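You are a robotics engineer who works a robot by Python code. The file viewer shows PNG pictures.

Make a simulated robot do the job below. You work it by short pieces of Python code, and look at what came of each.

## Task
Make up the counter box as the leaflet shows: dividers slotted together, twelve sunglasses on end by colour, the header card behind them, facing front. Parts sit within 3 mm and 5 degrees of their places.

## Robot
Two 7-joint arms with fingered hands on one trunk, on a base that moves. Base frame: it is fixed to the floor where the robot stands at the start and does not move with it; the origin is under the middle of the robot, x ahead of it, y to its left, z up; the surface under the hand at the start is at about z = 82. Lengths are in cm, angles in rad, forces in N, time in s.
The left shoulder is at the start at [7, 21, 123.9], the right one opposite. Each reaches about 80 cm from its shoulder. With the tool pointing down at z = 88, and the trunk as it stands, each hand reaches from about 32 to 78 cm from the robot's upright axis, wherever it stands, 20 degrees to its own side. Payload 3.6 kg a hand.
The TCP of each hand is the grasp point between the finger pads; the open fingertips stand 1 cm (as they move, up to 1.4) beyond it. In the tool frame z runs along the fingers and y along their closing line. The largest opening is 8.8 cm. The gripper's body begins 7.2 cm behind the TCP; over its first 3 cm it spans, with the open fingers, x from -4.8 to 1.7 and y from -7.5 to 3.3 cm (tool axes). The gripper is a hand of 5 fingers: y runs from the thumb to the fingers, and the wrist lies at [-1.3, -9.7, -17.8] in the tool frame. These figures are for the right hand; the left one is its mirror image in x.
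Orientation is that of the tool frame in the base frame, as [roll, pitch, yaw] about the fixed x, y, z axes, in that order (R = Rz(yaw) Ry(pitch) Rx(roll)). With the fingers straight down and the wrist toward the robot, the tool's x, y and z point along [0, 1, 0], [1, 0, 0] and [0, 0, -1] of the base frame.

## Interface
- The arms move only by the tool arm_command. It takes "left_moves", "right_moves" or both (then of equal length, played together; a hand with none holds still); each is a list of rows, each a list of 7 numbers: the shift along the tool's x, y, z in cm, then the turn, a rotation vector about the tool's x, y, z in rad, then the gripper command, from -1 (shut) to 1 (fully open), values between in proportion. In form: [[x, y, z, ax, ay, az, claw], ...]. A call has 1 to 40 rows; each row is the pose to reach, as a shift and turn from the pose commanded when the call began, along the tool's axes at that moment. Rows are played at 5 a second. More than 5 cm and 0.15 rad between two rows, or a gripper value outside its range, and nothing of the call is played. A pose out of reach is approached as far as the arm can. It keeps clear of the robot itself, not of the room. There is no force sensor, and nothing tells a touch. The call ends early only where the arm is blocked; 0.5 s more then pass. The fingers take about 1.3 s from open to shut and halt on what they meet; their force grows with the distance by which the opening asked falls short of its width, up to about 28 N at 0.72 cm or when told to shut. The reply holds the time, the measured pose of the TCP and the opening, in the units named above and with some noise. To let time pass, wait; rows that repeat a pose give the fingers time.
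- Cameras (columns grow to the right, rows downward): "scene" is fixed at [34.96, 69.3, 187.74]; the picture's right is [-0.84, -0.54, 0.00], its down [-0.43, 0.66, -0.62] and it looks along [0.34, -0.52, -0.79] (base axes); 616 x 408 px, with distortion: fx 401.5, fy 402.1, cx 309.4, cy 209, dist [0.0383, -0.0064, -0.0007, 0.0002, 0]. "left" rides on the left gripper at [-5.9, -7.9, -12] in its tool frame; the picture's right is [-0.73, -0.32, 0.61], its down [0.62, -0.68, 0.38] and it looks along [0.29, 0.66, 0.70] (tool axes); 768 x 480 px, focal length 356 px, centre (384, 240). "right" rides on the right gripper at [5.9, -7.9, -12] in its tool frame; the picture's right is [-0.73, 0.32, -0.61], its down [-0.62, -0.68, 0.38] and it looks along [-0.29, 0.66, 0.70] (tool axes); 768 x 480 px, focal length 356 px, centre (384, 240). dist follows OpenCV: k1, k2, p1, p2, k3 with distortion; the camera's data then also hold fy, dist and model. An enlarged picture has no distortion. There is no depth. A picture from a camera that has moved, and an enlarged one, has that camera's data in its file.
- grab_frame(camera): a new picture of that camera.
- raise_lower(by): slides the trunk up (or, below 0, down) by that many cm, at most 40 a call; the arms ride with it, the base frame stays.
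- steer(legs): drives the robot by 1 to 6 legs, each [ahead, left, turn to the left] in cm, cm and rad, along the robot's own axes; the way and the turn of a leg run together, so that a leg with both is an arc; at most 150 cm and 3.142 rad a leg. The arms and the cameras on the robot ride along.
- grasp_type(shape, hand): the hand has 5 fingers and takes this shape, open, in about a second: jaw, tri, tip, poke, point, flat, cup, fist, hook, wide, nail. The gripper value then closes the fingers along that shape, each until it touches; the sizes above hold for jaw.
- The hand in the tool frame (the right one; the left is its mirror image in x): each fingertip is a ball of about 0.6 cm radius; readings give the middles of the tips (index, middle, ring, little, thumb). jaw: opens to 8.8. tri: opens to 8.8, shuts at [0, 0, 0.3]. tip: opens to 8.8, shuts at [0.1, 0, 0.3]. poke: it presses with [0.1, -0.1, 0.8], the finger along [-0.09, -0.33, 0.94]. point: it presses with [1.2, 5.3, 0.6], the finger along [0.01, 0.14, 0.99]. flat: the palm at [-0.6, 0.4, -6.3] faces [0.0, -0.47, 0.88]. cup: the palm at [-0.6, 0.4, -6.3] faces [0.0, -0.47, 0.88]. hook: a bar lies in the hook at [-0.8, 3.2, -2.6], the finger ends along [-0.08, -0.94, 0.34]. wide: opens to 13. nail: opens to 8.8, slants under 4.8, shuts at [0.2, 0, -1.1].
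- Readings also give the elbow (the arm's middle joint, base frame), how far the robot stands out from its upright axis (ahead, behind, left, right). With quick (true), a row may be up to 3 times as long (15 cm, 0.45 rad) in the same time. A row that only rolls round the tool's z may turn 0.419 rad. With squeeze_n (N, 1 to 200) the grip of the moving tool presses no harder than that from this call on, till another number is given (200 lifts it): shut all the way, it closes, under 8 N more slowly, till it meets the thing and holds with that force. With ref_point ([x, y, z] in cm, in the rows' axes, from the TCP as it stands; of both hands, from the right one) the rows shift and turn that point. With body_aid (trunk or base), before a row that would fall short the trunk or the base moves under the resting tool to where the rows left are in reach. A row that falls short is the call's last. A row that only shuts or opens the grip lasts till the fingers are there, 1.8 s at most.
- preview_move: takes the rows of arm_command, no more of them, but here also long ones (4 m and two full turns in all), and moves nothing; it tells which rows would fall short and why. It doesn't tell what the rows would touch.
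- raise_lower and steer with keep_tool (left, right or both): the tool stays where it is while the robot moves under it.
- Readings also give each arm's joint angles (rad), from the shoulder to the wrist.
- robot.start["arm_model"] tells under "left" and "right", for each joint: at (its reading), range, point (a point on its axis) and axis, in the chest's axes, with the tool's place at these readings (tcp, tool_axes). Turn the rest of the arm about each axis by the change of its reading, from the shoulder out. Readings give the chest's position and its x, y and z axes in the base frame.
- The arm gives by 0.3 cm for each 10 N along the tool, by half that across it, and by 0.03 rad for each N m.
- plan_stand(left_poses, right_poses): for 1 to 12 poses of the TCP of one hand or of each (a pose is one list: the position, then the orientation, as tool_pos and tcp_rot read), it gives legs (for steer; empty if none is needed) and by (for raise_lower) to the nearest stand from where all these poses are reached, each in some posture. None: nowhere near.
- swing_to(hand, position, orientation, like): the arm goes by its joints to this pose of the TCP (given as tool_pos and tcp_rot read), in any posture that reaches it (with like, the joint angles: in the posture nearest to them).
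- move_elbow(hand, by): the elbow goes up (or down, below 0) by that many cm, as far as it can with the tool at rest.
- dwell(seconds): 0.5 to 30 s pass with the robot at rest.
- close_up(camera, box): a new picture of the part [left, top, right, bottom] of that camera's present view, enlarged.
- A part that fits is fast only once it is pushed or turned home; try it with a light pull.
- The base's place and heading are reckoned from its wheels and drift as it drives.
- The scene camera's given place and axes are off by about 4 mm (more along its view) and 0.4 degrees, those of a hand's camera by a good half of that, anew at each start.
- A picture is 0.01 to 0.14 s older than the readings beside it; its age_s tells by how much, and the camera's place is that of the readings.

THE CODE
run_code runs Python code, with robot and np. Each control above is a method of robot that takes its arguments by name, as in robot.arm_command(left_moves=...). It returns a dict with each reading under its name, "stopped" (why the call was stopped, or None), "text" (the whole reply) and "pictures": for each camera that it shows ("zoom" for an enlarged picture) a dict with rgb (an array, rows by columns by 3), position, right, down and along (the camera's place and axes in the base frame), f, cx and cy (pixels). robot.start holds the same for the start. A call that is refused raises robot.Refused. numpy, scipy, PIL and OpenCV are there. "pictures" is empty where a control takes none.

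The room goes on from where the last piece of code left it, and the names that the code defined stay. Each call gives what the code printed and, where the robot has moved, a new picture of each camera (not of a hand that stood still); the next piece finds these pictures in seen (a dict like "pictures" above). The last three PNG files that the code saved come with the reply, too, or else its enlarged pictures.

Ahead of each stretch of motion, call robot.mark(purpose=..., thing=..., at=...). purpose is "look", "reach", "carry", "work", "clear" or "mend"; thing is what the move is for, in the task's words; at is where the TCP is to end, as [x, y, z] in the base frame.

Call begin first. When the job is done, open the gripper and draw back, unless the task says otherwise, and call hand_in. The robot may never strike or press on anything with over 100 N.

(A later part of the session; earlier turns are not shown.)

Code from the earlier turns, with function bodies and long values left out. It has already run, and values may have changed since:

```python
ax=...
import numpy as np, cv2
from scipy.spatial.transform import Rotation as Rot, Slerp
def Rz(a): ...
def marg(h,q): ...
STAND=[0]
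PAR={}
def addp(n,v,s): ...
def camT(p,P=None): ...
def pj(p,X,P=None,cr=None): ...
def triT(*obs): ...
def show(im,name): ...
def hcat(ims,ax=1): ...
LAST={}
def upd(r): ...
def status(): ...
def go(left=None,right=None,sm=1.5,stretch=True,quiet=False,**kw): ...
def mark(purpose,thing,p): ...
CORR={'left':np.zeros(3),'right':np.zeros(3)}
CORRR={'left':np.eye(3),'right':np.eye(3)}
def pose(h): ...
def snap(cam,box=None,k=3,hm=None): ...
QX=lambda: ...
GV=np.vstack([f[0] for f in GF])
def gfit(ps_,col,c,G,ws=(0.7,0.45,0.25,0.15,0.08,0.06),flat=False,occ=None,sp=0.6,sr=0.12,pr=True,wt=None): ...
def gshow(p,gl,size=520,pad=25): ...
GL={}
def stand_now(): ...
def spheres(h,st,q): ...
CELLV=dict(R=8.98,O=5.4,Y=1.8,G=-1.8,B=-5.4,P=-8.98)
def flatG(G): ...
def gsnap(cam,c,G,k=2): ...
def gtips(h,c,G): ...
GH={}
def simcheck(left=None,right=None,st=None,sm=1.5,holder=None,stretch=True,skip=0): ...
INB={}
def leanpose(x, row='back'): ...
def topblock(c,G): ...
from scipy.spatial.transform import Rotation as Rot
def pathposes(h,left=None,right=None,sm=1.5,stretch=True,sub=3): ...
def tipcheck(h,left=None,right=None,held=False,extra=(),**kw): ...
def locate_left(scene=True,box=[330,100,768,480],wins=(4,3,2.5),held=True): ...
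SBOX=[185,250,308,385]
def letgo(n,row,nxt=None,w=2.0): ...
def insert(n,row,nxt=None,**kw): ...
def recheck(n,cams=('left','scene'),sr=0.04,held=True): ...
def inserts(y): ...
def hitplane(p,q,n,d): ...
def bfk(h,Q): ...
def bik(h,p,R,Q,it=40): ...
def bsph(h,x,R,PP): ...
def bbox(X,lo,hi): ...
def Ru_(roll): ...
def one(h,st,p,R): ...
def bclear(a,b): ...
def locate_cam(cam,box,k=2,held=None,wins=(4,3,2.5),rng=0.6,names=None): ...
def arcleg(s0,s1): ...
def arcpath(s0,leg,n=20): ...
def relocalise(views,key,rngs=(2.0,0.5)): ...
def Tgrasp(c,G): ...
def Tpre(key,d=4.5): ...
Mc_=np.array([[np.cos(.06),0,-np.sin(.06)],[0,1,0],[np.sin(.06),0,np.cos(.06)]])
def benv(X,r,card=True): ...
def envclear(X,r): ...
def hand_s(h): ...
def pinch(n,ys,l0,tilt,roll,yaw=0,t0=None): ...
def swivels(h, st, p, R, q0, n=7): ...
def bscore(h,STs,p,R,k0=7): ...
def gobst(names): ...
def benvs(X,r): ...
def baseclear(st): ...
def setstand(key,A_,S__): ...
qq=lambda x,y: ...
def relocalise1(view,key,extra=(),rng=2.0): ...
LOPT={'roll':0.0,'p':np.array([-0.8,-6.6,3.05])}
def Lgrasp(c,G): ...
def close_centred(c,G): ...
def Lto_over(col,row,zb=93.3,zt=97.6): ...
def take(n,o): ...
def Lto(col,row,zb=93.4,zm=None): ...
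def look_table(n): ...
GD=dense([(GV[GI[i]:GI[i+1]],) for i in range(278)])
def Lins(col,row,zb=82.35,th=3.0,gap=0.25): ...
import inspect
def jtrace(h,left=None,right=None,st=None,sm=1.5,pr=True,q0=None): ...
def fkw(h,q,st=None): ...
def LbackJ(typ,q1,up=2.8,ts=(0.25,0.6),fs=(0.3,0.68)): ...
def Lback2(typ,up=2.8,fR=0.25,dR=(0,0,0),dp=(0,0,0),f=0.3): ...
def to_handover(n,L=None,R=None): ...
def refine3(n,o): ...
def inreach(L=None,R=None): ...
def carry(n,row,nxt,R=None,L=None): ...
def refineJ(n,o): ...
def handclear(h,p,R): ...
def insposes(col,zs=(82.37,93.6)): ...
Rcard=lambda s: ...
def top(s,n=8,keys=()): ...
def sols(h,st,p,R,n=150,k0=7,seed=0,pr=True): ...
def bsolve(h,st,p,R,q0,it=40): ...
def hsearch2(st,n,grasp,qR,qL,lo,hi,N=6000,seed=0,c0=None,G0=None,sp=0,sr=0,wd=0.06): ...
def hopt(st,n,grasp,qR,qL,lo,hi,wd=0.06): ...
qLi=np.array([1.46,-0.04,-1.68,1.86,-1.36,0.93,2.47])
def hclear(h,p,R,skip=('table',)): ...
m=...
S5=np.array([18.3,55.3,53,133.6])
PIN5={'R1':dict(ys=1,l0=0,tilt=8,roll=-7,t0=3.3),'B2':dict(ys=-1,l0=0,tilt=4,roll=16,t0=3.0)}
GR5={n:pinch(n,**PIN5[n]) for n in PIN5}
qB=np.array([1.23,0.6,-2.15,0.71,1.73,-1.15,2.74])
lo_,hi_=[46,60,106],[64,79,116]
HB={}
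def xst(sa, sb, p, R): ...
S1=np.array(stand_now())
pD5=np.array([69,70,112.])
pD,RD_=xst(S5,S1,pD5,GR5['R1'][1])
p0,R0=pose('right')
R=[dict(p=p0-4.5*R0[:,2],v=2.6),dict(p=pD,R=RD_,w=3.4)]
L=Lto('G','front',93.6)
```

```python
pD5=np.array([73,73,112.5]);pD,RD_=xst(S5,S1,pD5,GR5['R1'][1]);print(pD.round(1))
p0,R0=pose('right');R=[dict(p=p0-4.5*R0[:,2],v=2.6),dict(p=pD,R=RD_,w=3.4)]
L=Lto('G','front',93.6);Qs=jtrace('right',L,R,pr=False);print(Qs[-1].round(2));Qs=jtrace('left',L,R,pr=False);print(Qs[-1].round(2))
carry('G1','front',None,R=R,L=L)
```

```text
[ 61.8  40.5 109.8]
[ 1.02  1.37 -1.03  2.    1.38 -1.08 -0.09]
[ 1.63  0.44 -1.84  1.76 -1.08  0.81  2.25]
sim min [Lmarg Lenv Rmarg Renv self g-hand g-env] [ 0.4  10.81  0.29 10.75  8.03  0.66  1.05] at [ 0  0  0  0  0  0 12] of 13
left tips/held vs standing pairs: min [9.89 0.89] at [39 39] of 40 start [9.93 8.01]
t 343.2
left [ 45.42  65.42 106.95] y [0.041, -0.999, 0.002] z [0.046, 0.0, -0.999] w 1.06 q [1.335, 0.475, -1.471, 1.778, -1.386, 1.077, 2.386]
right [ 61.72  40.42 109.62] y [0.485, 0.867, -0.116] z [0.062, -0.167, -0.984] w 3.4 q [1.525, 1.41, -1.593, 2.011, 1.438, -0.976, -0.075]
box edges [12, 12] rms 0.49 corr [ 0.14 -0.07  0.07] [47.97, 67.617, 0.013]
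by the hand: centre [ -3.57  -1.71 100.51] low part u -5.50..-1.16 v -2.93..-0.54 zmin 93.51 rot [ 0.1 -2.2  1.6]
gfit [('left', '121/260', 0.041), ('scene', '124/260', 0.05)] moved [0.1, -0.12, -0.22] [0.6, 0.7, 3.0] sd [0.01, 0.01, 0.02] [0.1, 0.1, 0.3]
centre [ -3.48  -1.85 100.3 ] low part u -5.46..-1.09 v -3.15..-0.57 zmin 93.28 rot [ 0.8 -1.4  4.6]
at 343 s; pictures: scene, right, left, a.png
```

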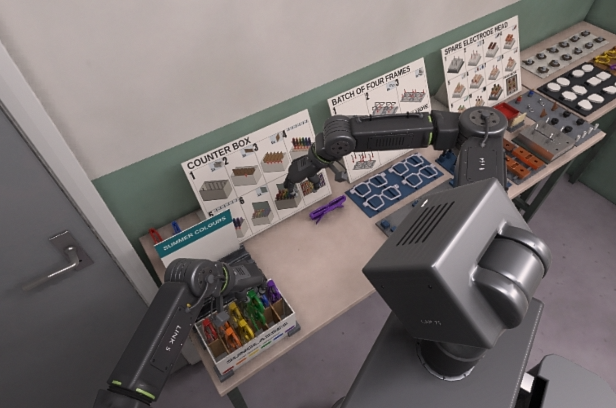

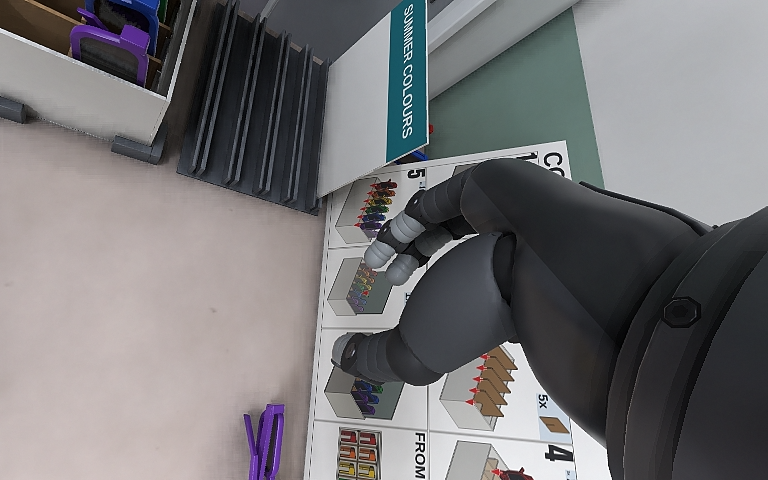

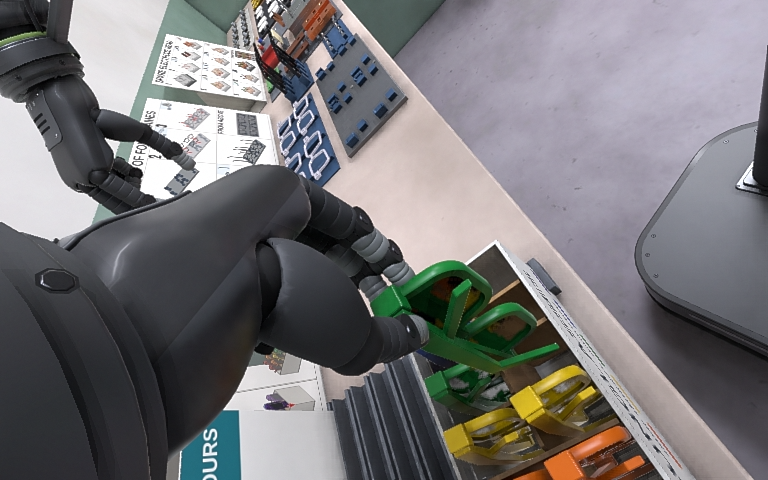

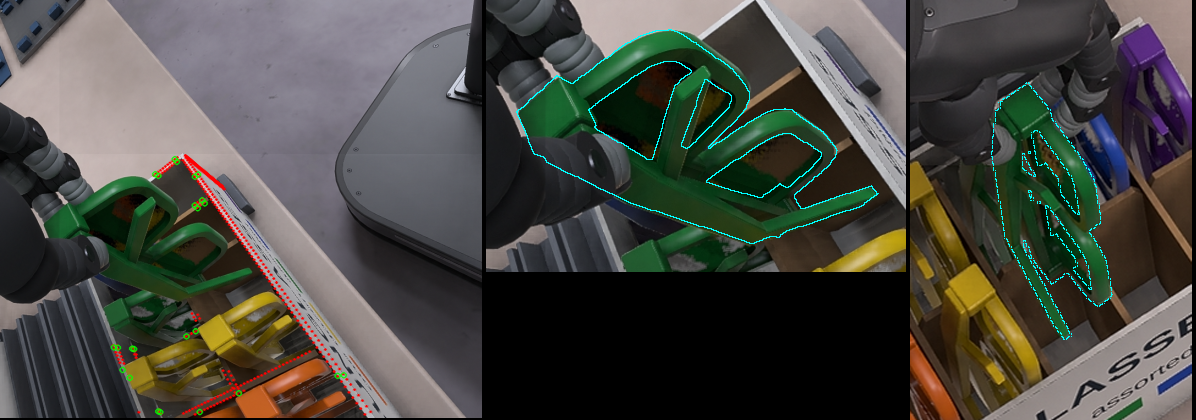

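```python
P=insert('G1','front',None)
```

```text
left tips/held vs standing pairs: min [0.75 0.55] at [31 10] of 34 start [9.74 0.92]
t 345.8
left [45.37 65.46 96.  ] y [-0.014, -1.0, 0.014] z [0.067, -0.015, -0.998] w 1.06 q [1.141, 0.436, -1.55, 1.628, -1.47, 0.958, 2.15]
right [ 61.7   40.53 109.61] y [0.485, 0.867, -0.116] z [0.062, -0.167, -0.984] w 3.4 q [1.525, 1.408, -1.592, 2.011, 1.436, -0.976, -0.072]
box edges [6, 8] rms 0.74 corr [ 0.1  -0.18  0.09] [47.969, 67.617, 0.013]
by the hand: centre [-3.34 -1.95 89.39] low part u -5.27..-0.91 v -3.17..-0.79 zmin 82.40 rot [-0.  -2.6  1.5]
gfit [('left', '112/246', 0.035), ('scene', '103/228', 0.059)] moved [-0.12, -0.05, -0.09] [-0.0, 0.7, -3.4] sd [0.04, 0.01, 0.02] [0.1, 0.4, 0.3]
centre [-3.46 -1.97 89.31] low part u -5.46..-1.13 v -3.22..-0.75 zmin 82.31 rot [-0.1 -1.9 -1.9]
at 346 s; pictures: scene, left, a.png
```

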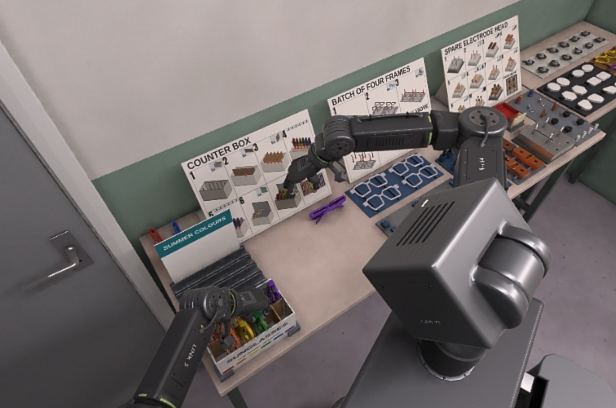

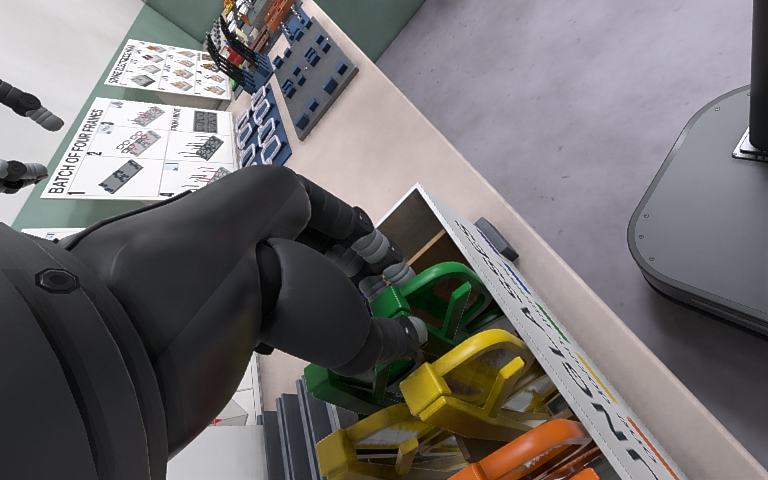

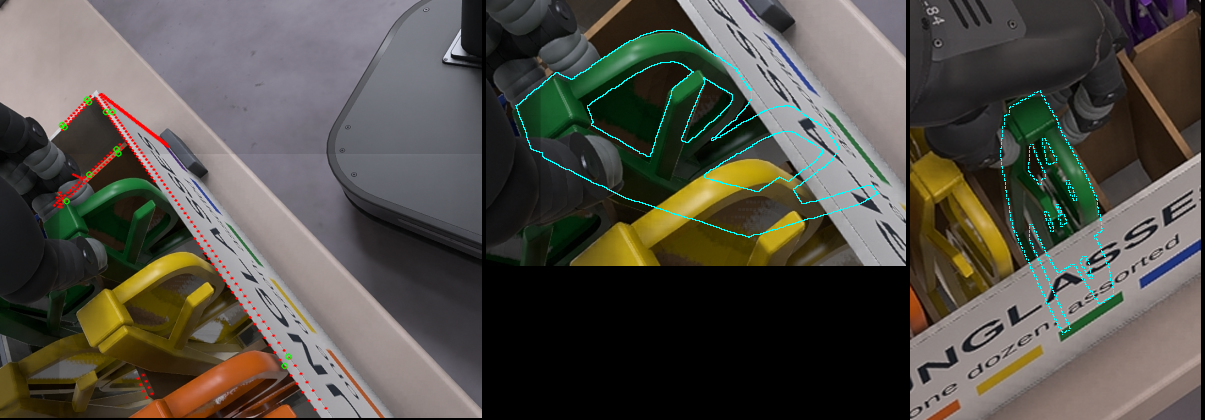

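```python
letgo('G1','front',None)
```

```text
t 347.4
left [45.32 65.35 96.02] y [-0.014, -1.0, 0.013] z [0.067, -0.014, -0.998] w 1.65 q [1.141, 0.436, -1.55, 1.628, -1.47, 0.956, 2.15]
right [ 61.7   40.53 109.62] y [0.485, 0.867, -0.116] z [0.062, -0.167, -0.984] w 3.4 q [1.525, 1.408, -1.592, 2.011, 1.436, -0.976, -0.072]
gfit [('left', '106/250', 0.035), ('scene', '140/260', 0.05)] moved [0.14, -0.28, -0.12] [-0.8, -0.6, -1.8] sd [0.04, 0.01, 0.02] [0.1, 0.5, 0.3]
centre [-3.22 -2.06 89.2 ] low part u -5.14..-0.70 v -3.39..-0.93 zmin 82.24 rot [-0.8 -4.1 -1.7]
top block [-2.5  -2.54 96.3 ]
at 347 s; pictures: scene, left, a.png
```

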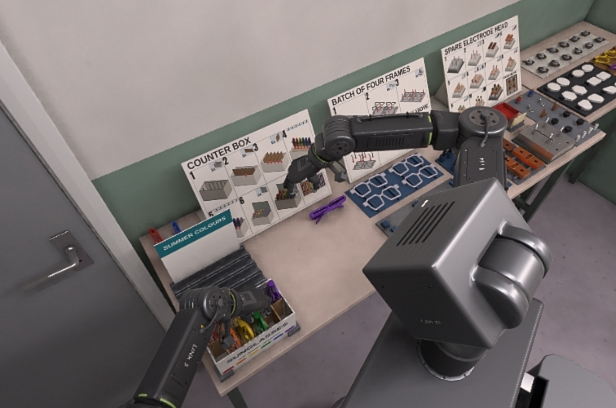

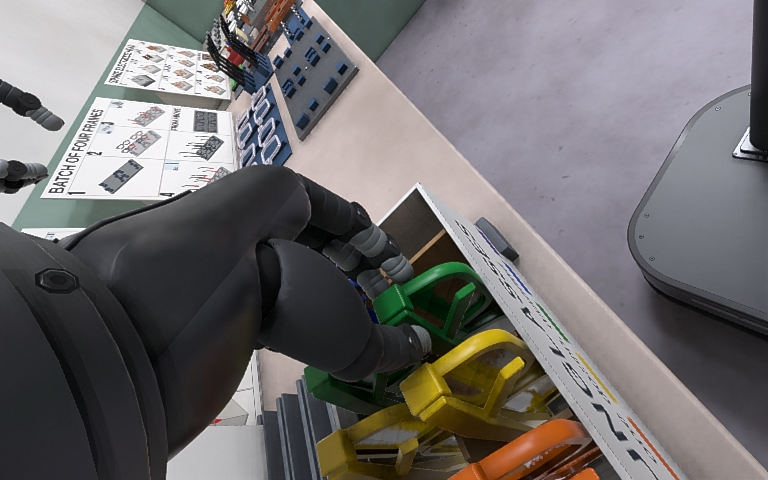

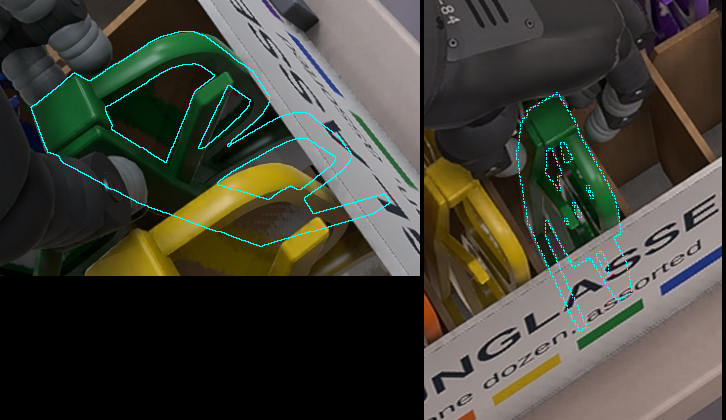

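```python
LOPT.update(roll=7,p=np.array([-0.8,-6.72,3.1]))
H5={'R1':(HB['R1'][1],HB['R1'][2]),'B2':(HB['B2'][1],HB['B2'][2])}
p,R_1=Lgrasp(*H5['R1']);pre5=p-4.5*R_1[:,2];print(pre5.round(1))
pL,RL_=xst(S5,S1,pre5,R_1);print(pL.round(1),RL_[:,1].round(2),RL_[:,2].round(2))
p0,R0=pose('left');Rm=Slerp([0,1],Rot.from_matrix([R0,RL_]))(0.25).as_matrix();pm=p0+0.3*(pL-p0);pm[2]=max(pm[2],p0[2]+6.3)
L=[dict(p=p0+[0,0,2.8],v=2.0),dict(p=pm,R=Rm,w=3.0),dict(p=pL,R=RL_,w=3.0)]
Qs=jtrace('left',L);s=simcheck(L,None);t_=tipcheck('left',L);inreach(L)
leg=arcleg(S1,S5);print(leg);qr=np.array(LAST['right_joint angles'])
for st_ in arcpath(S1,leg,10): print(st_.round(1),round(baseclear(st_),1),round(envclear(*spheres('left',st_,Qs[-1])),1),round(envclear(*spheres('right',st_,qr)),1))
```

```text
[ 52.   75.5 117. ]
[ 44.7  53.1 114.3] [-0.7  -0.24 -0.68] [ 0.71 -0.34 -0.61]
[ 1.2   0.43 -1.62  1.63 -1.41  0.91  2.15] 0.002 0.5
[ 1.27  0.44 -1.66  1.66 -1.37  0.89  2.16] 0.001 0.52
[ 1.33  0.42 -1.69  1.69 -1.35  0.88  2.13] 0.001 0.53
[ 1.38  0.4  -1.72  1.72 -1.37  0.87  2.08] 0.0 0.54
[ 1.42  0.37 -1.74  1.75 -1.38  0.87  2.03] 0.0 0.54
[ 1.46  0.34 -1.75  1.78 -1.39  0.87  1.98] 0.0 0.54
[ 1.51  0.32 -1.76  1.81 -1.41  0.88  1.92] 0.0 0.54
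[ 1.55  0.3  -1.77  1.84 -1.42  0.88  1.86] 0.0 0.53
[ 1.59  0.28 -1.77  1.86 -1.43  0.88  1.8 ] 0.0 0.53
[ 1.63  0.25 -1.77  1.89 -1.43  0.89  1.74] 0.0 0.53
[ 1.67  0.23 -1.77  1.91 -1.44  0.89  1.67] 0.0 0.53
[ 1.71  0.21 -1.77  1.92 -1.45  0.89  1.6 ] 0.0 0.53
[ 1.75  0.19 -1.77  1.94 -1.45  0.89  1.53] 0.0 0.52
[ 1.79  0.17 -1.77  1.95 -1.46  0.89  1.45] 0.0 0.52
[ 1.82  0.15 -1.76  1.96 -1.46  0.89  1.38] 0.0 0.53
[ 1.84  0.15 -1.76  1.97 -1.46  0.88  1.35] 0.0 0.53
sim min [Lmarg Lenv Rmarg Renv self g-hand g-env] [ 0.5   2.04  0.44 18.15 14.12] at [ 0  0  0  0 15] of 16
left tips/held vs standing pairs: min [0.03] at [0] of 49 start [0.03]
[12.083701001249999, -5.574841449788853, 0.5185462532101277]
[  6.8  52.3  26.3 130.8] 14.8 17.2 15.3
[  8.2  52.3  29.2 130.8] 13.9 16.8 12.7
[  9.5  52.5  32.2 130.8] 12.8 16.6 10.6
[ 10.8  52.7  35.2 130.8] 11.7 16.4 9.3
[ 12.1  52.9  38.1 130.8] 10.4 16.3 8.9
[ 13.4  53.3  41.1 130.8] 9.2 16.3 8.7
[ 14.7  53.7  44.1 130.8] 7.8 16.3 8.6
[ 15.9  54.2  47.1 130.8] 6.4 16.3 8.6
[ 17.1  54.7  50.  130.8] 4.9 16.3 8.6
[ 18.3  55.3  53.  130.8] 3.4 16.3 8.6
at 347 s; pictures: scene
```

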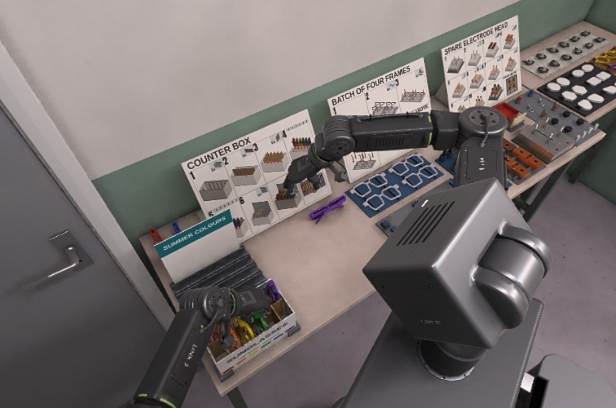

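```python
mark('clear','green sunglasses (left hand draws back to wait for the red pair)',L[-1]['p']);go(L);print(stand_now())
P,im=locate_left(True,held=False,box=[300,0,768,480]);show(im,'a.png')
ps=snap('scene',SBOX,5);show(ps['rgb'],'b.png')
```

```text
t 351.4
left [ 44.57  53.14 114.32] y [-0.693, -0.239, -0.68] z [0.716, -0.339, -0.61] w 2.57 q [1.534, 0.173, -1.515, 1.988, -1.674, 1.18, 1.37]
right [ 61.69  40.55 109.62] y [0.483, 0.868, -0.115] z [0.06, -0.164, -0.985] w 3.4 q [1.513, 1.405, -1.602, 2.009, 1.422, -0.958, -0.066]
(np.float64(5.466243968434362), np.float64(52.3610222472433), np.float64(23.28948820873757), np.float64(131.46))
box edges [14, 9] rms 0.47 corr [ 0.18 -0.22  0.12] [47.968, 67.617, 0.013]
at 351 s; pictures: scene, left, a.png, b.png
```

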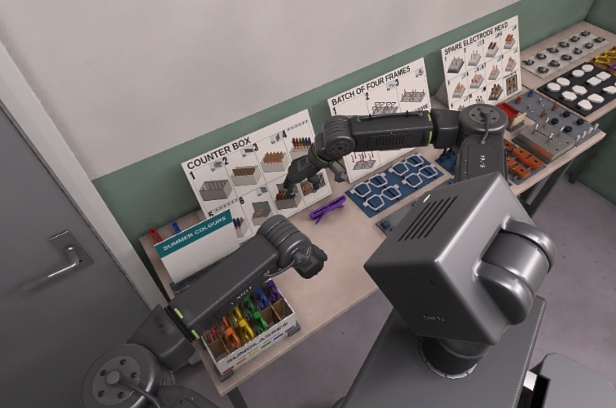

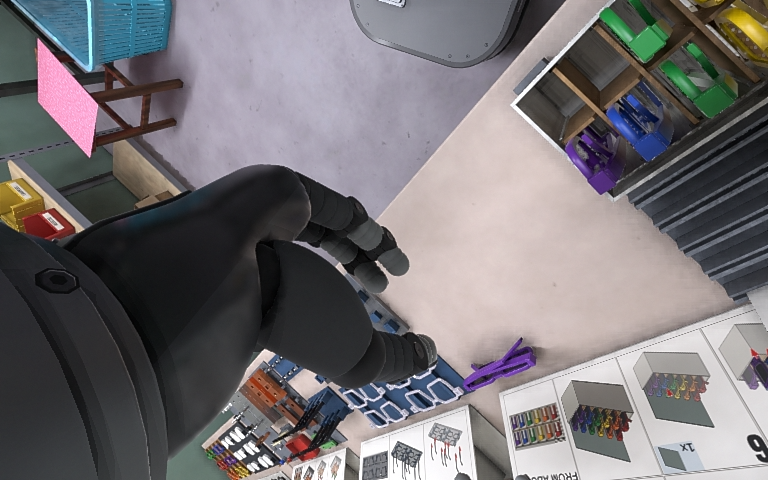

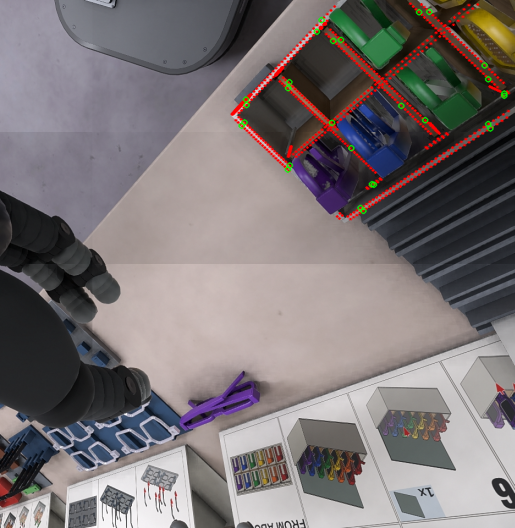

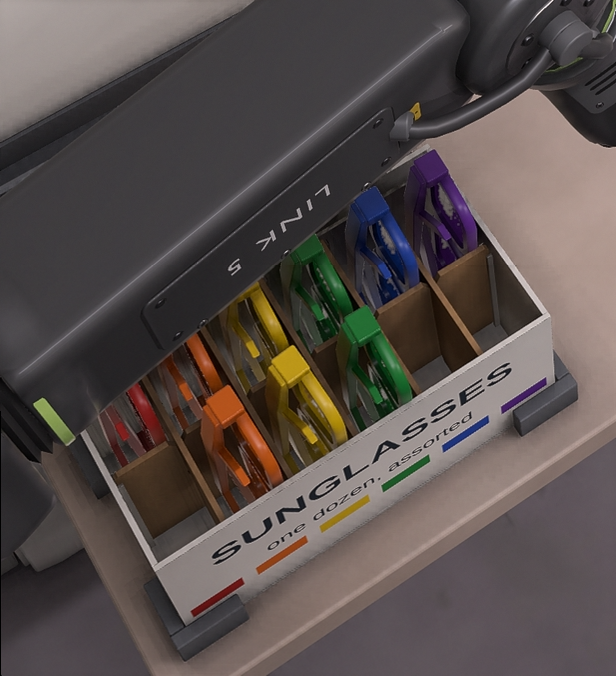

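```python
ims=[recheck('G1',held=False),recheck('Y2',cams=('scene',),held=False),recheck('O1',cams=('scene',),held=False)];show(hcat(ims),'a.png')
for n in INB: print(n,(topblock(*INB[n])-[0,CELLV[n[0]],0]).round(2))
```

```text
gfit [('left', '137/260', 0.039), ('scene', '103/260', 0.058)] moved [0.05, 0.01, 0.43] [-0.4, -0.7, -0.4] sd [0.01, 0.0, 0.05] [0.0, 0.1, 0.2]
G1 centre [-3.17 -2.06 89.63] low part u -5.07..-0.59 v -3.45..-0.95 zmin 82.67 rot [-1.2 -4.7 -2.1]
gfit [('scene', '116/241', 0.052)] moved [0.08, 0.07, 0.09] [-0.6, 0.0, 1.1] sd [0.11, 0.02, 0.19] [0.1, 1.0, 0.4]
Y2 centre [-3.34  1.77 89.33] low part u -5.28..-0.93 v 0.47..3.03 zmin 82.32 rot [ 0.3 -1.7  4.4]
gfit [('scene', '120/260', 0.043)] moved [0.19, 0.11, 0.11] [1.5, -1.3, 0.3] sd [0.08, 0.01, 0.18] [0.1, 0.2, 0.4]
O1 centre [-2.9   5.23 89.4 ] low part u -4.68..-0.15 v 3.96..6.48 zmin 82.46 rot [ 0.4 -5.5  3.8]
O2 [ 2.76 -0.57 96.4 ]
Y1 [ 2.87 -0.57 96.41]
G2 [ 2.84 -0.57 96.41]
B1 [ 2.82 -0.57 96.41]
P1 [ 2.89 -0.57 96.41]
R2 [ 2.89 -0.66 96.41]
O1 [-2.31 -0.7  96.5 ]
Y2 [-2.27 -0.51 96.38]
G1 [-2.54 -0.69 96.73]
at 351 s; pictures: a.png
```

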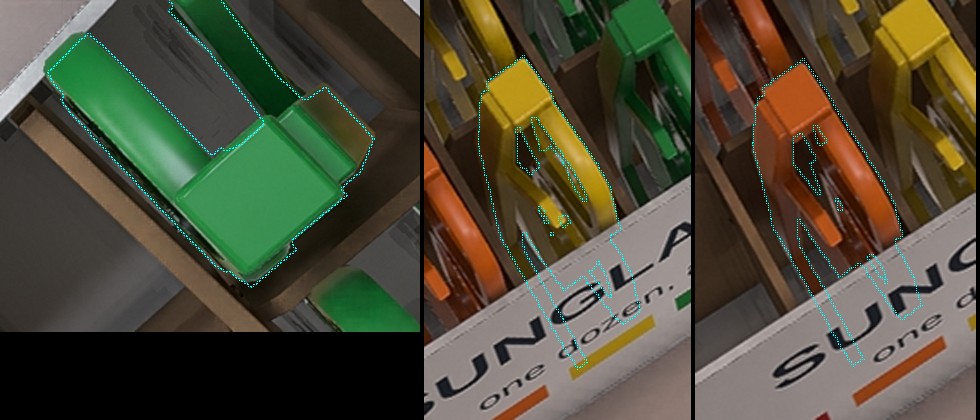

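```python
INB['G1']=leanpose([-2.0,4.3,-0.5,-2],'front');INB['O1']=leanpose([5.25,4.5,0,3],'front')
S1=np.array(stand_now());S5=np.array([18.3,55.3,53,S1[3]]);leg=arcleg(S1,S5);print(leg)
mark('reach','red sunglasses behind the header card',xst(S1,S5,*pose('right'))[0])
r=robot.steer(legs=[leg]);print(r['stopped']);print(r['text'][:600]);upd(r)
addp('st5',PAR['st4'].copy(),np.array([3,3,.04]));STAND[0]=5
for h in('left','right'): CORR[h][:]=0;CORRR[h]=np.eye(3)
print(np.round(stand_now(),2));status()
```

```text
[12.042877902332918, -5.678815298680761, 0.5185462532101277]
None
clock: 353.7
left_tool_pos: [75.99, 50.02, 114.16]
left_tcp_rot: [-2.31, -0.421, -1.511]
left_width: 2.57
left_shape: tri
left_fingertips: [[-0.74, 2.09, 0.28], [0.68, 2.12, 0.37], [2.05, -0.58, -4.71], [3.11, -0.77, -5.16], [0.02, -2.16, 0.35]]
left_joint angles: [1.534, 0.171, -1.515, 1.984, -1.672, 1.18, 1.368]
left_elbow: [57.02, 82.91, 130.49]
right_tool_pos: [94.79, 40.0, 109.5]
right_tcp_rot: [-3.021, 0.139, 2.798]
right_width: 3.4
right_shape: tri
right_fingertips: [[0.71, 2.34, 0.42], [-0.74, 2.34, 0.22], [-2.12, -0.6, -4.59], [-3.1, -0.59, -5.23], [-0.05, -2.45, 0.33]]
right_joint an
[ 18.16  55.32  53.71 131.48]
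left [ 51.39  76.04 114.16] y [-0.48, -0.561, -0.674] z [0.786, 0.067, -0.615] w 2.57 q [1.534, 0.171, -1.515, 1.984, -1.672, 1.18, 1.368]
right [ 72.57  73.76 109.5 ] y [-0.022, 0.993, -0.119] z [0.142, -0.115, -0.983] w 3.4 q [1.513, 1.405, -1.602, 2.012, 1.414, -0.962, -0.063]
at 354 s; pictures: scene, right, left
```

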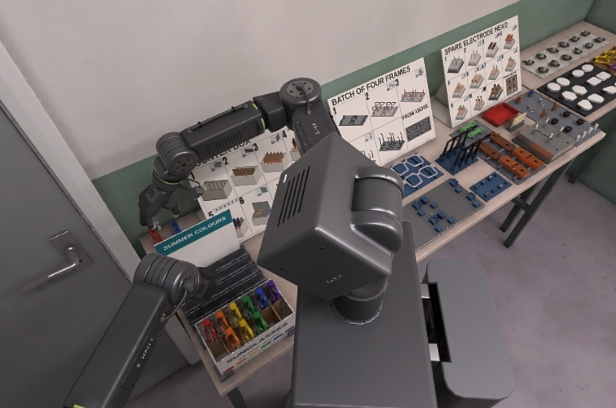

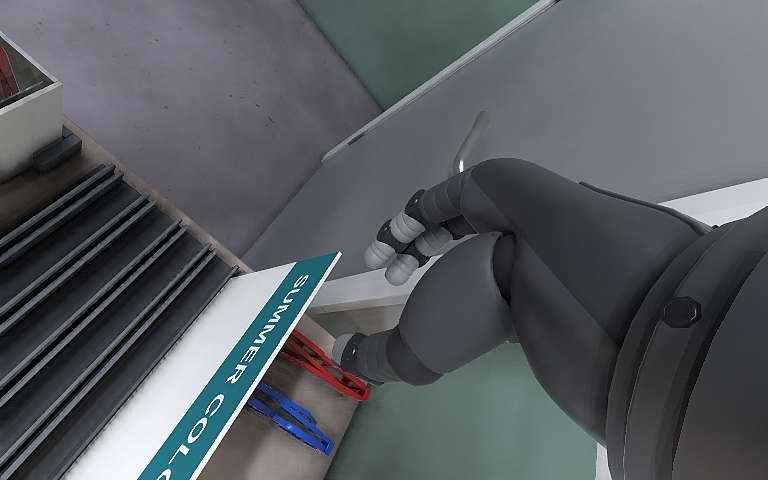

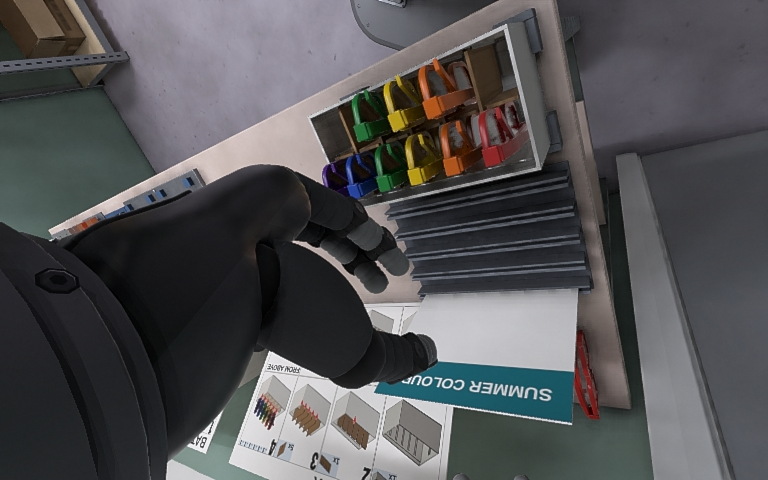

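```python
im=relocalise1(('left',[290,10,590,220],3),'st5');print(np.round(stand_now(),2));status();show(im,'a.png')
```

```text
coarse [4340.6    0.4   -0.5]
st5 [1.0875, -0.0631, -0.0279] 19 rms 0.53
[ 18.31  55.18  53.21 131.48]
left [ 51.72  75.61 114.16] y [-0.485, -0.557, -0.674] z [0.786, 0.06, -0.615] w 2.57 q [1.534, 0.171, -1.515, 1.984, -1.672, 1.18, 1.368]
right [ 72.88  73.14 109.5 ] y [-0.013, 0.993, -0.119] z [0.141, -0.116, -0.983] w 3.4 q [1.513, 1.405, -1.602, 2.012, 1.414, -0.962, -0.063]
at 354 s; pictures: a.png
```

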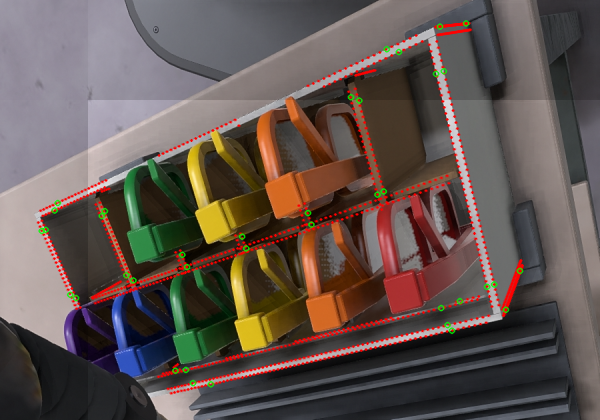

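```python
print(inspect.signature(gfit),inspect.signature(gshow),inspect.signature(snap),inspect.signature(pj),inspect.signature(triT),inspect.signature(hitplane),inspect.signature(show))
def wire(p,segs,col=(255,0,255),s=1.0,gl=()):
    im=np.ascontiguousarray(p['rgb'].copy());cr=camT(p)
    for a,b in segs:
        X_=np.linspace(a,b,80);q=pj(p,X_,cr=cr);fr=((X_-cr[0])@cr[1][:,2] if cr[1].shape==(3,3) else 1)
        for (x,y) in q:
            if 0<=x<im.shape[1] and 0<=y<im.shape[0]: cv2.circle(im,(int(round(x)),int(round(y))),1,col,-1)
    for c,G in gl:
        for (x,y) in pj(p,GV[::2]@G.T+c,cr=cr):
            if 0<=x<im.shape[1] and 0<=y<im.shape[0]: im[int(y),int(x)]=(0,255,255)
    return cv2.resize(im,None,fx=s,fy=s,interpolation=cv2.INTER_AREA) if s!=1 else im
def nooksegs():
    t_=np.array([75.6+30.2*0.5,0,82.15+30.2*0.866])
    return [([73.2,57.4,102.4],[73.2,78.4,102.4]),([73.2,78.4,102.4],[72.0,78.4,82.5]),([73.2,57.4,102.4],[72.0,57.4,82.5]),([75.6,62.3,82.15],t_+[0,62.3,0]),(t_+[0,62.3,0],t_+[0,40,0]),
            ([82.8,83.2,60],[82.8,83.2,125]),([95,50,82.15],[95,83,82.15]),([39,81.6,82.15],[95,81.6,82.15])]
pr=snap('right',[0,0,768,480],1);pl=snap('left',[0,0,768,480],1)
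show(hcat([wire(pr,nooksegs(),gl=[GL['R1'],GL['B2']]),wire(pl,nooksegs(),gl=[GL['R1'],GL['B2']])]),'a.png')
pz=snap('right',[220,230,420,480],3);show(wire(pz,nooksegs(),gl=[GL['R1'],GL['B2']]),'b.png')
```

```text
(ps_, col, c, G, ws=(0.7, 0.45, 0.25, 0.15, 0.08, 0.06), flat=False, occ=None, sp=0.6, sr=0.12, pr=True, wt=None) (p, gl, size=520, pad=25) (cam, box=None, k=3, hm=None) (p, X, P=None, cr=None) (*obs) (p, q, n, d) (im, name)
at 354 s; pictures: a.png, b.png
```

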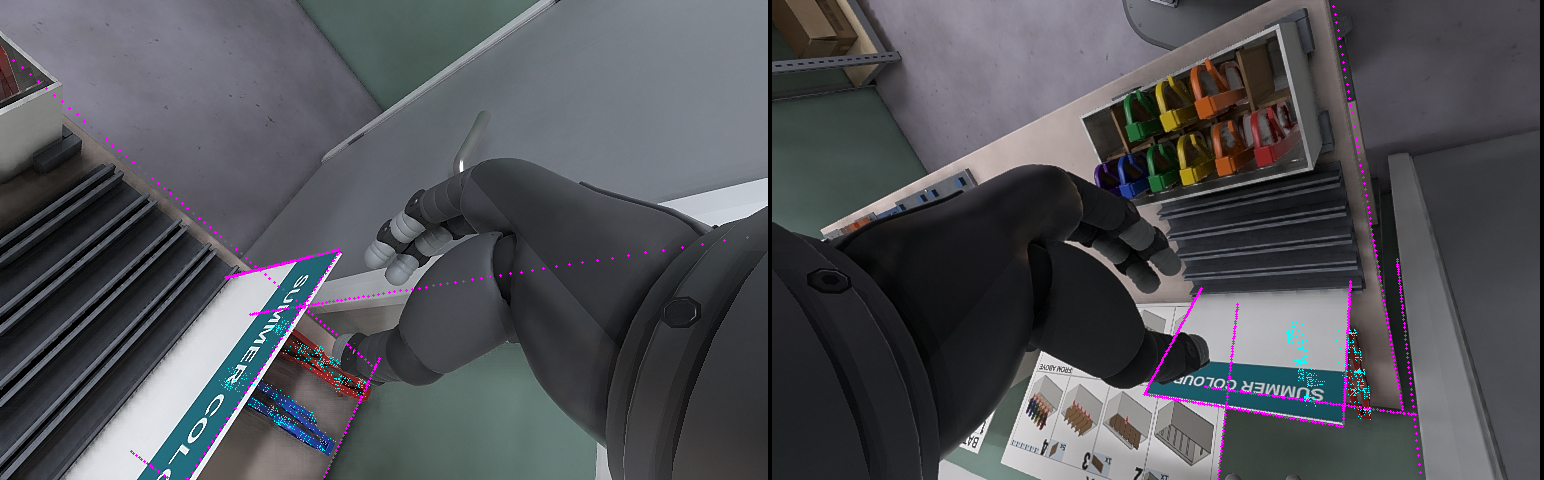

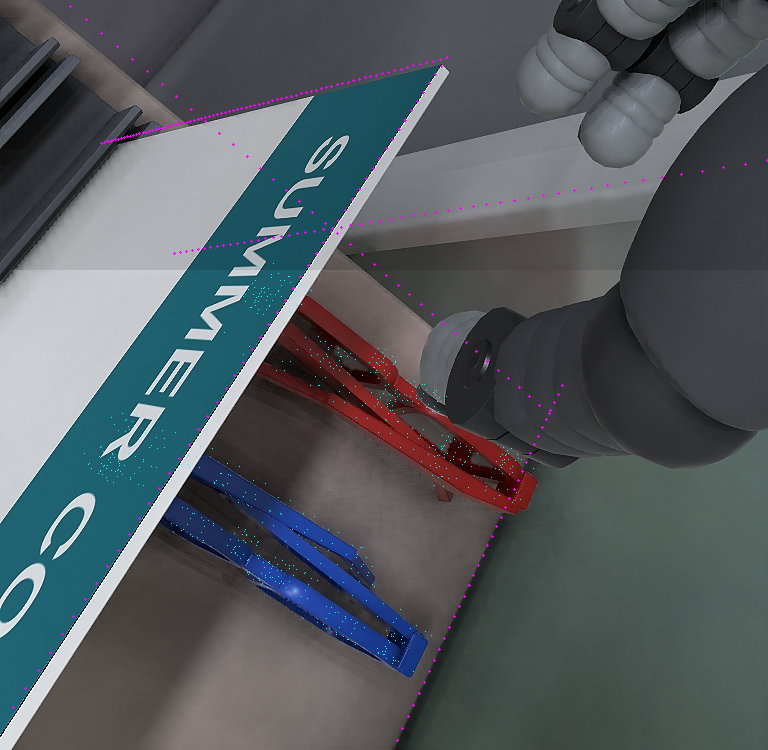

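```python
def cardocc(): return (Mc_.T,np.array([72.0,67.9,82.5])+Mc_.T@[0,0,10],np.array([0.25,10.55,10.05]))
def fitnook(n,k=3,sp=0.4):
    c,G=GL[n];p=gsnap('right',c,G,k);p['hm']='half'
    c1,G1,q=gfit([p],n[0],c,flatG(G),sp=sp,sr=0.04,flat=True,occ=[cardocc()]);print(n,c1.round(2),'f',G1[:,0].round(3).tolist());return p,(c1,G1)
ims=[]
for n in('R1','B2'):
    c,G=GL[n];GL[n]=(np.r_[c[:2],82.15],G);p,g=fitnook(n);ims.append(gshow(p,[g],520));GL[n]=(np.r_[g[0][:2],82.15],g[1])
show(hcat(ims),'a.png')
def nooktrace(R,L=None,h='right',held=False,every=1):
    st=stand_now();Qs=jtrace(h,L,R,pr=False)
    for q,(p,R_1) in list(zip(Qs,pathposes(h,L,R,sub=1)[1:]))[::every]:
        X_,r_=spheres(h,st,q);D=benvs(X_[:7],r_[:7]);k_=min(D,key=D.get);s_=''
        if held: Dg=benvs((GV[::5]@GH[h][1].T+GH[h][0])@R_1.T+p,0);Dg.pop('table');kg=min(Dg,key=Dg.get);s_='held %s %.1f'%(kg,Dg[kg])
        print(p.round(1),q.round(2).tolist(),'m %.2f'%marg(h,q),'arm',k_,round(float(D[k_]),1),hclear(h,p,R_1),s_)
pg,Rg=pinch('R1',**PIN5['R1']);print(pg)
R=[dict(p=pg+[-1.5,-0.5,21],R=Rg),dict(p=pg+[0.3,-0.3,13],v=2.5),dict(p=pg+[0,0,4],v=2.0),dict(p=pg,v=1.0)];nooktrace(R)
```

```text
gfit [('right', '146/260', 0.056)] moved [0.41, -0.28, 0.26] [-0.0, -0.0, 1.1] sd [0.09, 0.03, 0.12] [0.0, 0.0, 0.1]
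R1 [86.03 77.59 82.41] f [-0.031, 1.0, -0.0]
gfit [('right', '152/260', 0.053)] moved [-0.11, -0.2, 0.07] [0.0, -0.0, 0.5] sd [0.07, 0.01, 0.1] [0.0, 0.0, 0.1]
B2 [84.45 69.64 82.22] f [-0.004, -1.0, -0.0]
[86.02 76.54 85.74]
[ 74.2  73.5 109.2] [1.43, 1.38, -1.52, 1.94, 1.43, -0.96, -0.11] m 0.45 arm wall 17.6 {'frame': 7.8, 'card': 7.9, 'door': 12.3, 'wall': 16.6} 
[ 77.6  74.3 108.4] [1.36, 1.32, -1.46, 1.79, 1.49, -0.95, -0.24] m 0.46 arm wall 14.8 {'frame': 5.1, 'card': 8.1, 'door': 10.0, 'wall': 13.2} 
[ 81.4  75.3 107.5] [1.32, 1.25, -1.41, 1.6, 1.55, -0.96, -0.4] m 0.46 arm wall 11.6 {'frame': 3.4, 'door': 8.3, 'wall': 9.4, 'card': 9.7} 
[ 84.2  75.9 106.2] [1.27, 1.18, -1.37, 1.43, 1.6, -0.96, -0.52] m 0.46 arm wall 9.3 {'frame': 2.6, 'wall': 6.5, 'door': 7.4, 'card': 11.3} 
[ 85.1  76.1 104.1] [1.21, 1.14, -1.34, 1.36, 1.6, -0.93, -0.58] m 0.48 arm wall 8.5 {'frame': 2.4, 'wall': 5.6, 'door': 7.2, 'leaf': 10.3} 
[ 85.6  76.2 101.7] [1.15, 1.11, -1.3, 1.3, 1.6, -0.9, -0.62] m 0.51 arm wall 8.1 {'frame': 2.3, 'wall': 5.1, 'door': 7.1, 'leaf': 8.7} 
[86.1 76.2 99.5] [1.08, 1.07, -1.26, 1.24, 1.6, -0.87, -0.67] m 0.54 arm wall 7.8 {'frame': 2.3, 'wall': 4.6, 'door': 7.1, 'leaf': 7.4} 
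[86.3 76.3 97.4] [1.03, 1.04, -1.22, 1.19, 1.59, -0.85, -0.71] m 0.56 arm leaf 7.6 {'frame': 2.2, 'wall': 4.4, 'leaf': 6.3, 'card': 7.0} 
[86.2 76.4 95.5] [0.97, 1.01, -1.18, 1.15, 1.58, -0.83, -0.73] m 0.58 arm leaf 6.5 {'frame': 2.1, 'wall': 4.5, 'leaf': 5.2, 'card': 5.4} 
[86.1 76.4 93.6] [0.92, 0.97, -1.14, 1.1, 1.56, -0.82, -0.77] m 0.60 arm leaf 5.6 {'frame': 2.1, 'card': 4.0, 'leaf': 4.3, 'wall': 4.6} 
[86.1 76.5 91.7] [0.88, 0.93, -1.1, 1.05, 1.55, -0.8, -0.81] m 0.60 arm leaf 4.9 {'frame': 2.0, 'card': 2.9, 'leaf': 3.7, 'wall': 4.6} 
[86.  76.5 90. ] [0.84, 0.89, -1.06, 1.0, 1.54, -0.79, -0.85] m 0.55 arm leaf 4.3 {'frame': 2.0, 'card': 2.3, 'leaf': 3.2, 'wall': 4.7} 
[86.  76.5 88.8] [0.81, 0.86, -1.02, 0.95, 1.53, -0.79, -0.88] m 0.50 arm leaf 3.9 {'frame': 1.9, 'card': 2.3, 'leaf': 2.9, 'wall': 4.7} 
[86.  76.5 87.9] [0.79, 0.83, -0.98, 0.92, 1.52, -0.79, -0.91] m 0.47 arm leaf 3.5 {'frame': 1.9, 'card': 2.4, 'leaf': 2.6, 'leafback': 4.7} 
[86.  76.5 86.9] [0.77, 0.8, -0.94, 0.87, 1.51, -0.79, -0.95] m 0.42 arm card 3.2 {'frame': 1.9, 'leaf': 2.4, 'card': 2.4, 'leafback': 4.5} 
[86.  76.5 86.1] [0.76, 0.78, -0.91, 0.83, 1.49, -0.79, -0.98] m 0.38 arm card 2.4 {'frame': 1.9, 'leaf': 2.2, 'card': 2.5, 'leafback': 4.3} 
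[86.  76.5 85.7] [0.75, 0.76, -0.88, 0.82, 1.48, -0.79, -1.0] m 0.37 arm card 2.1 {'frame': 1.9, 'leaf': 2.1, 'card': 2.5, 'leafback': 4.3}
at 354 s; pictures: a.png
```

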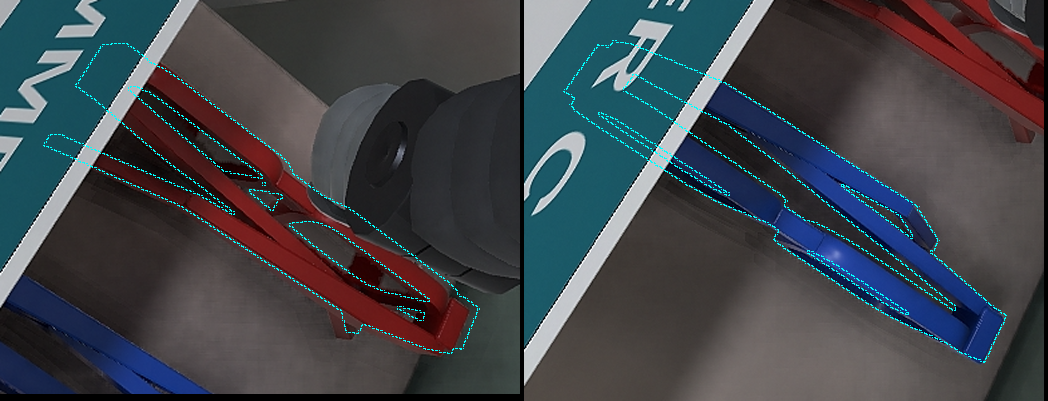

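```python
R=[dict(p=pg+[-1.5,-0.5,21],R=Rg),dict(p=pg+[0.2,-0.3,15],v=2.5),dict(p=pg+[0,-0.15,8],v=2.0)];inreach(None,R)
mark('reach','red sunglasses behind the header card',pg);go(None,R)
q=np.array(LAST['right_joint angles']);X_,r_=spheres('right',stand_now(),q);print({k:round(float(v),1) for k,v in benvs(X_[:7],r_[:7]).items() if v<12},stand_now())
ims=[]
for n in('R1','B2'):
    p,g=fitnook(n,2,0.3);ims.append(gshow(p,[g],520));GL[n]=(np.r_[g[0][:2],0.5*(82.15+g[0][2])],g[1])
show(hcat(ims),'a.png')
```

```text
t 356.3
left [ 51.68  75.48 114.22] y [-0.485, -0.557, -0.674] z [0.786, 0.06, -0.615] w 2.57 q [1.531, 0.171, -1.52, 1.986, -1.681, 1.176, 1.372]
right [86.02 76.36 93.95] y [-0.031, 0.992, -0.12] z [0.142, -0.115, -0.983] w 3.4 q [1.159, 1.018, -1.56, 1.127, 1.792, -0.672, -0.78]
{'leaf': 6.3, 'leafback': 7.4, 'wall': 7.9, 'card': 10.2} (np.float64(18.28507750338848), np.float64(55.18128206756824), np.float64(53.206220575910976), np.float64(131.95))
gfit [('right', '166/260', 0.045)] moved [-0.03, -0.17, 0.41] [-0.0, 0.0, -1.3] sd [0.02, 0.03, 0.07] [0.0, 0.0, 0.1]
R1 [86.02 77.42 82.56] f [-0.008, 1.0, -0.0]
gfit [('right', '186/260', 0.043)] moved [0.09, -0.09, 0.53] [0.0, -0.0, -0.1] sd [0.01, 0.01, 0.06] [0.0, 0.0, 0.0]
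B2 [84.54 69.55 82.68] f [-0.006, -1.0, -0.0]
at 356 s; pictures: scene, right, a.png
```

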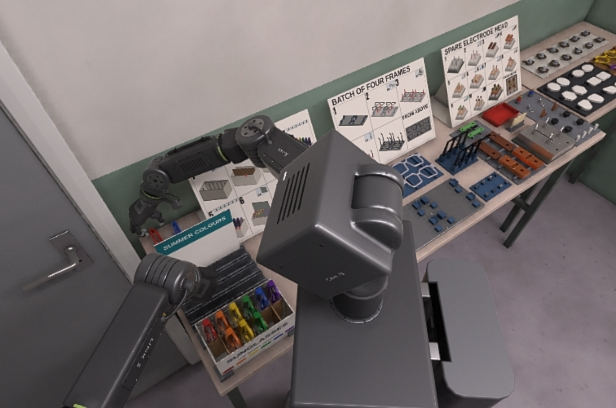

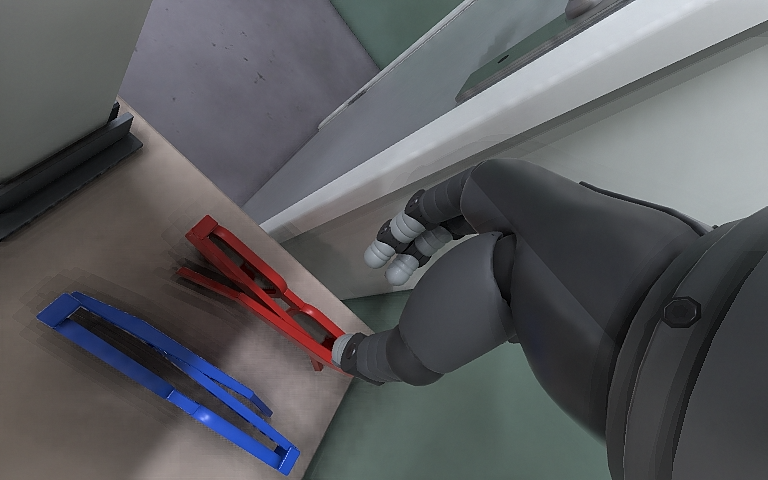

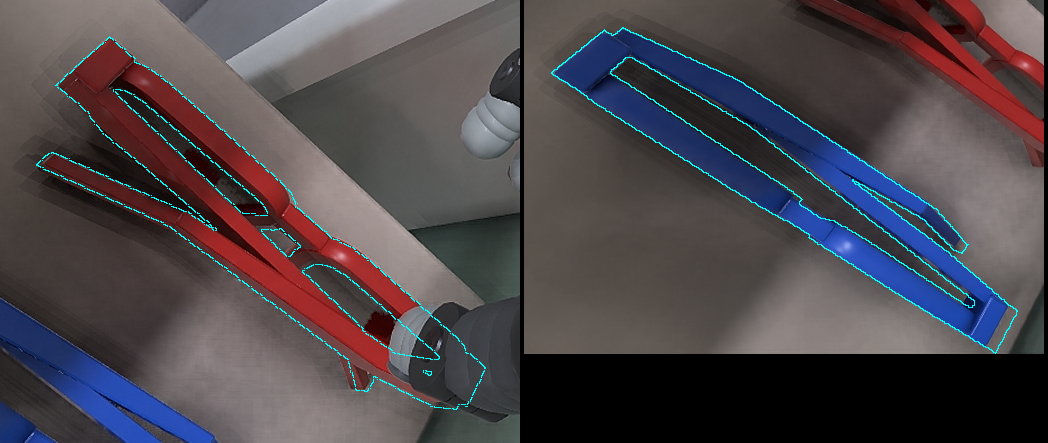

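```python
GL['R1']=(np.array([86.08,77.52,82.22]),GL['R1'][1]);GL['B2']=(np.array([84.55,69.6,82.22]),GL['B2'][1])
pg,Rg=pinch('R1',**PIN5['R1']);R=[dict(p=pg+[0,0,2.2],R=Rg,v=1.6),dict(p=pg,v=1.0)];nooktrace(R,every=2);inreach(None,R)
go(None,R)
q=np.array(LAST['right_joint angles']);X_,r_=spheres('right',stand_now(),q);print({k:round(float(v),1) for k,v in benvs(X_[:7],r_[:7]).items() if v<12},stand_now())
p,g=fitnook('R1',2,0.3);print(gtips('right',*g).round(2).tolist());show(gshow(p,[g],520),'a.png')
```

```text
[86.  76.4 93.4] [1.06, 0.99, -1.42, 1.09, 1.72, -0.71, -0.78] m 0.64 arm leaf 5.8 {'frame': 2.1, 'card': 3.7, 'leaf': 4.2, 'wall': 4.7} 
[86.  76.4 90.7] [0.92, 0.92, -1.23, 1.01, 1.64, -0.73, -0.82] m 0.56 arm leaf 4.7 {'frame': 2.1, 'card': 2.4, 'leaf': 3.4, 'wall': 4.8} 
[86.  76.5 87.9] [0.83, 0.85, -1.08, 0.91, 1.58, -0.74, -0.89] m 0.46 arm leaf 3.7 {'frame': 2.0, 'card': 2.2, 'leaf': 2.7, 'leafback': 4.7} 
[86.  76.5 86.1] [0.77, 0.78, -0.97, 0.83, 1.53, -0.75, -0.96] m 0.38 arm card 2.7 {'frame': 2.0, 'leaf': 2.2, 'card': 2.3, 'leafback': 4.3} 
t 358.3
left [ 51.69  75.48 114.23] y [-0.485, -0.557, -0.674] z [0.786, 0.06, -0.615] w 2.57 q [1.538, 0.169, -1.511, 1.986, -1.669, 1.183, 1.372]
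right [86.14 76.54 85.64] y [-0.009, 0.992, -0.122] z [0.138, -0.12, -0.983] w 3.4 q [1.014, 0.85, -1.538, 0.848, 1.958, -0.581, -0.998]
{'leaf': 3.0, 'leafback': 4.1, 'wall': 8.3, 'card': 4.1} (np.float64(18.229589039596064), np.float64(55.213235633659636), np.float64(53.206220575910976), np.float64(131.28))
gfit [('right', '202/260', 0.032)] moved [-0.04, -0.1, 0.19] [-0.0, 0.0, 0.2] sd [0.01, 0.03, 0.04] [0.0, 0.0, 0.1]
R1 [86.04 77.42 82.41] f [-0.012, 1.0, -0.0]
[[1.38, 0.55, 2.43], [1.43, -0.86, 2.83], [-3.35, -0.18, 3.21]]
at 358 s; pictures: scene, right, a.png
```

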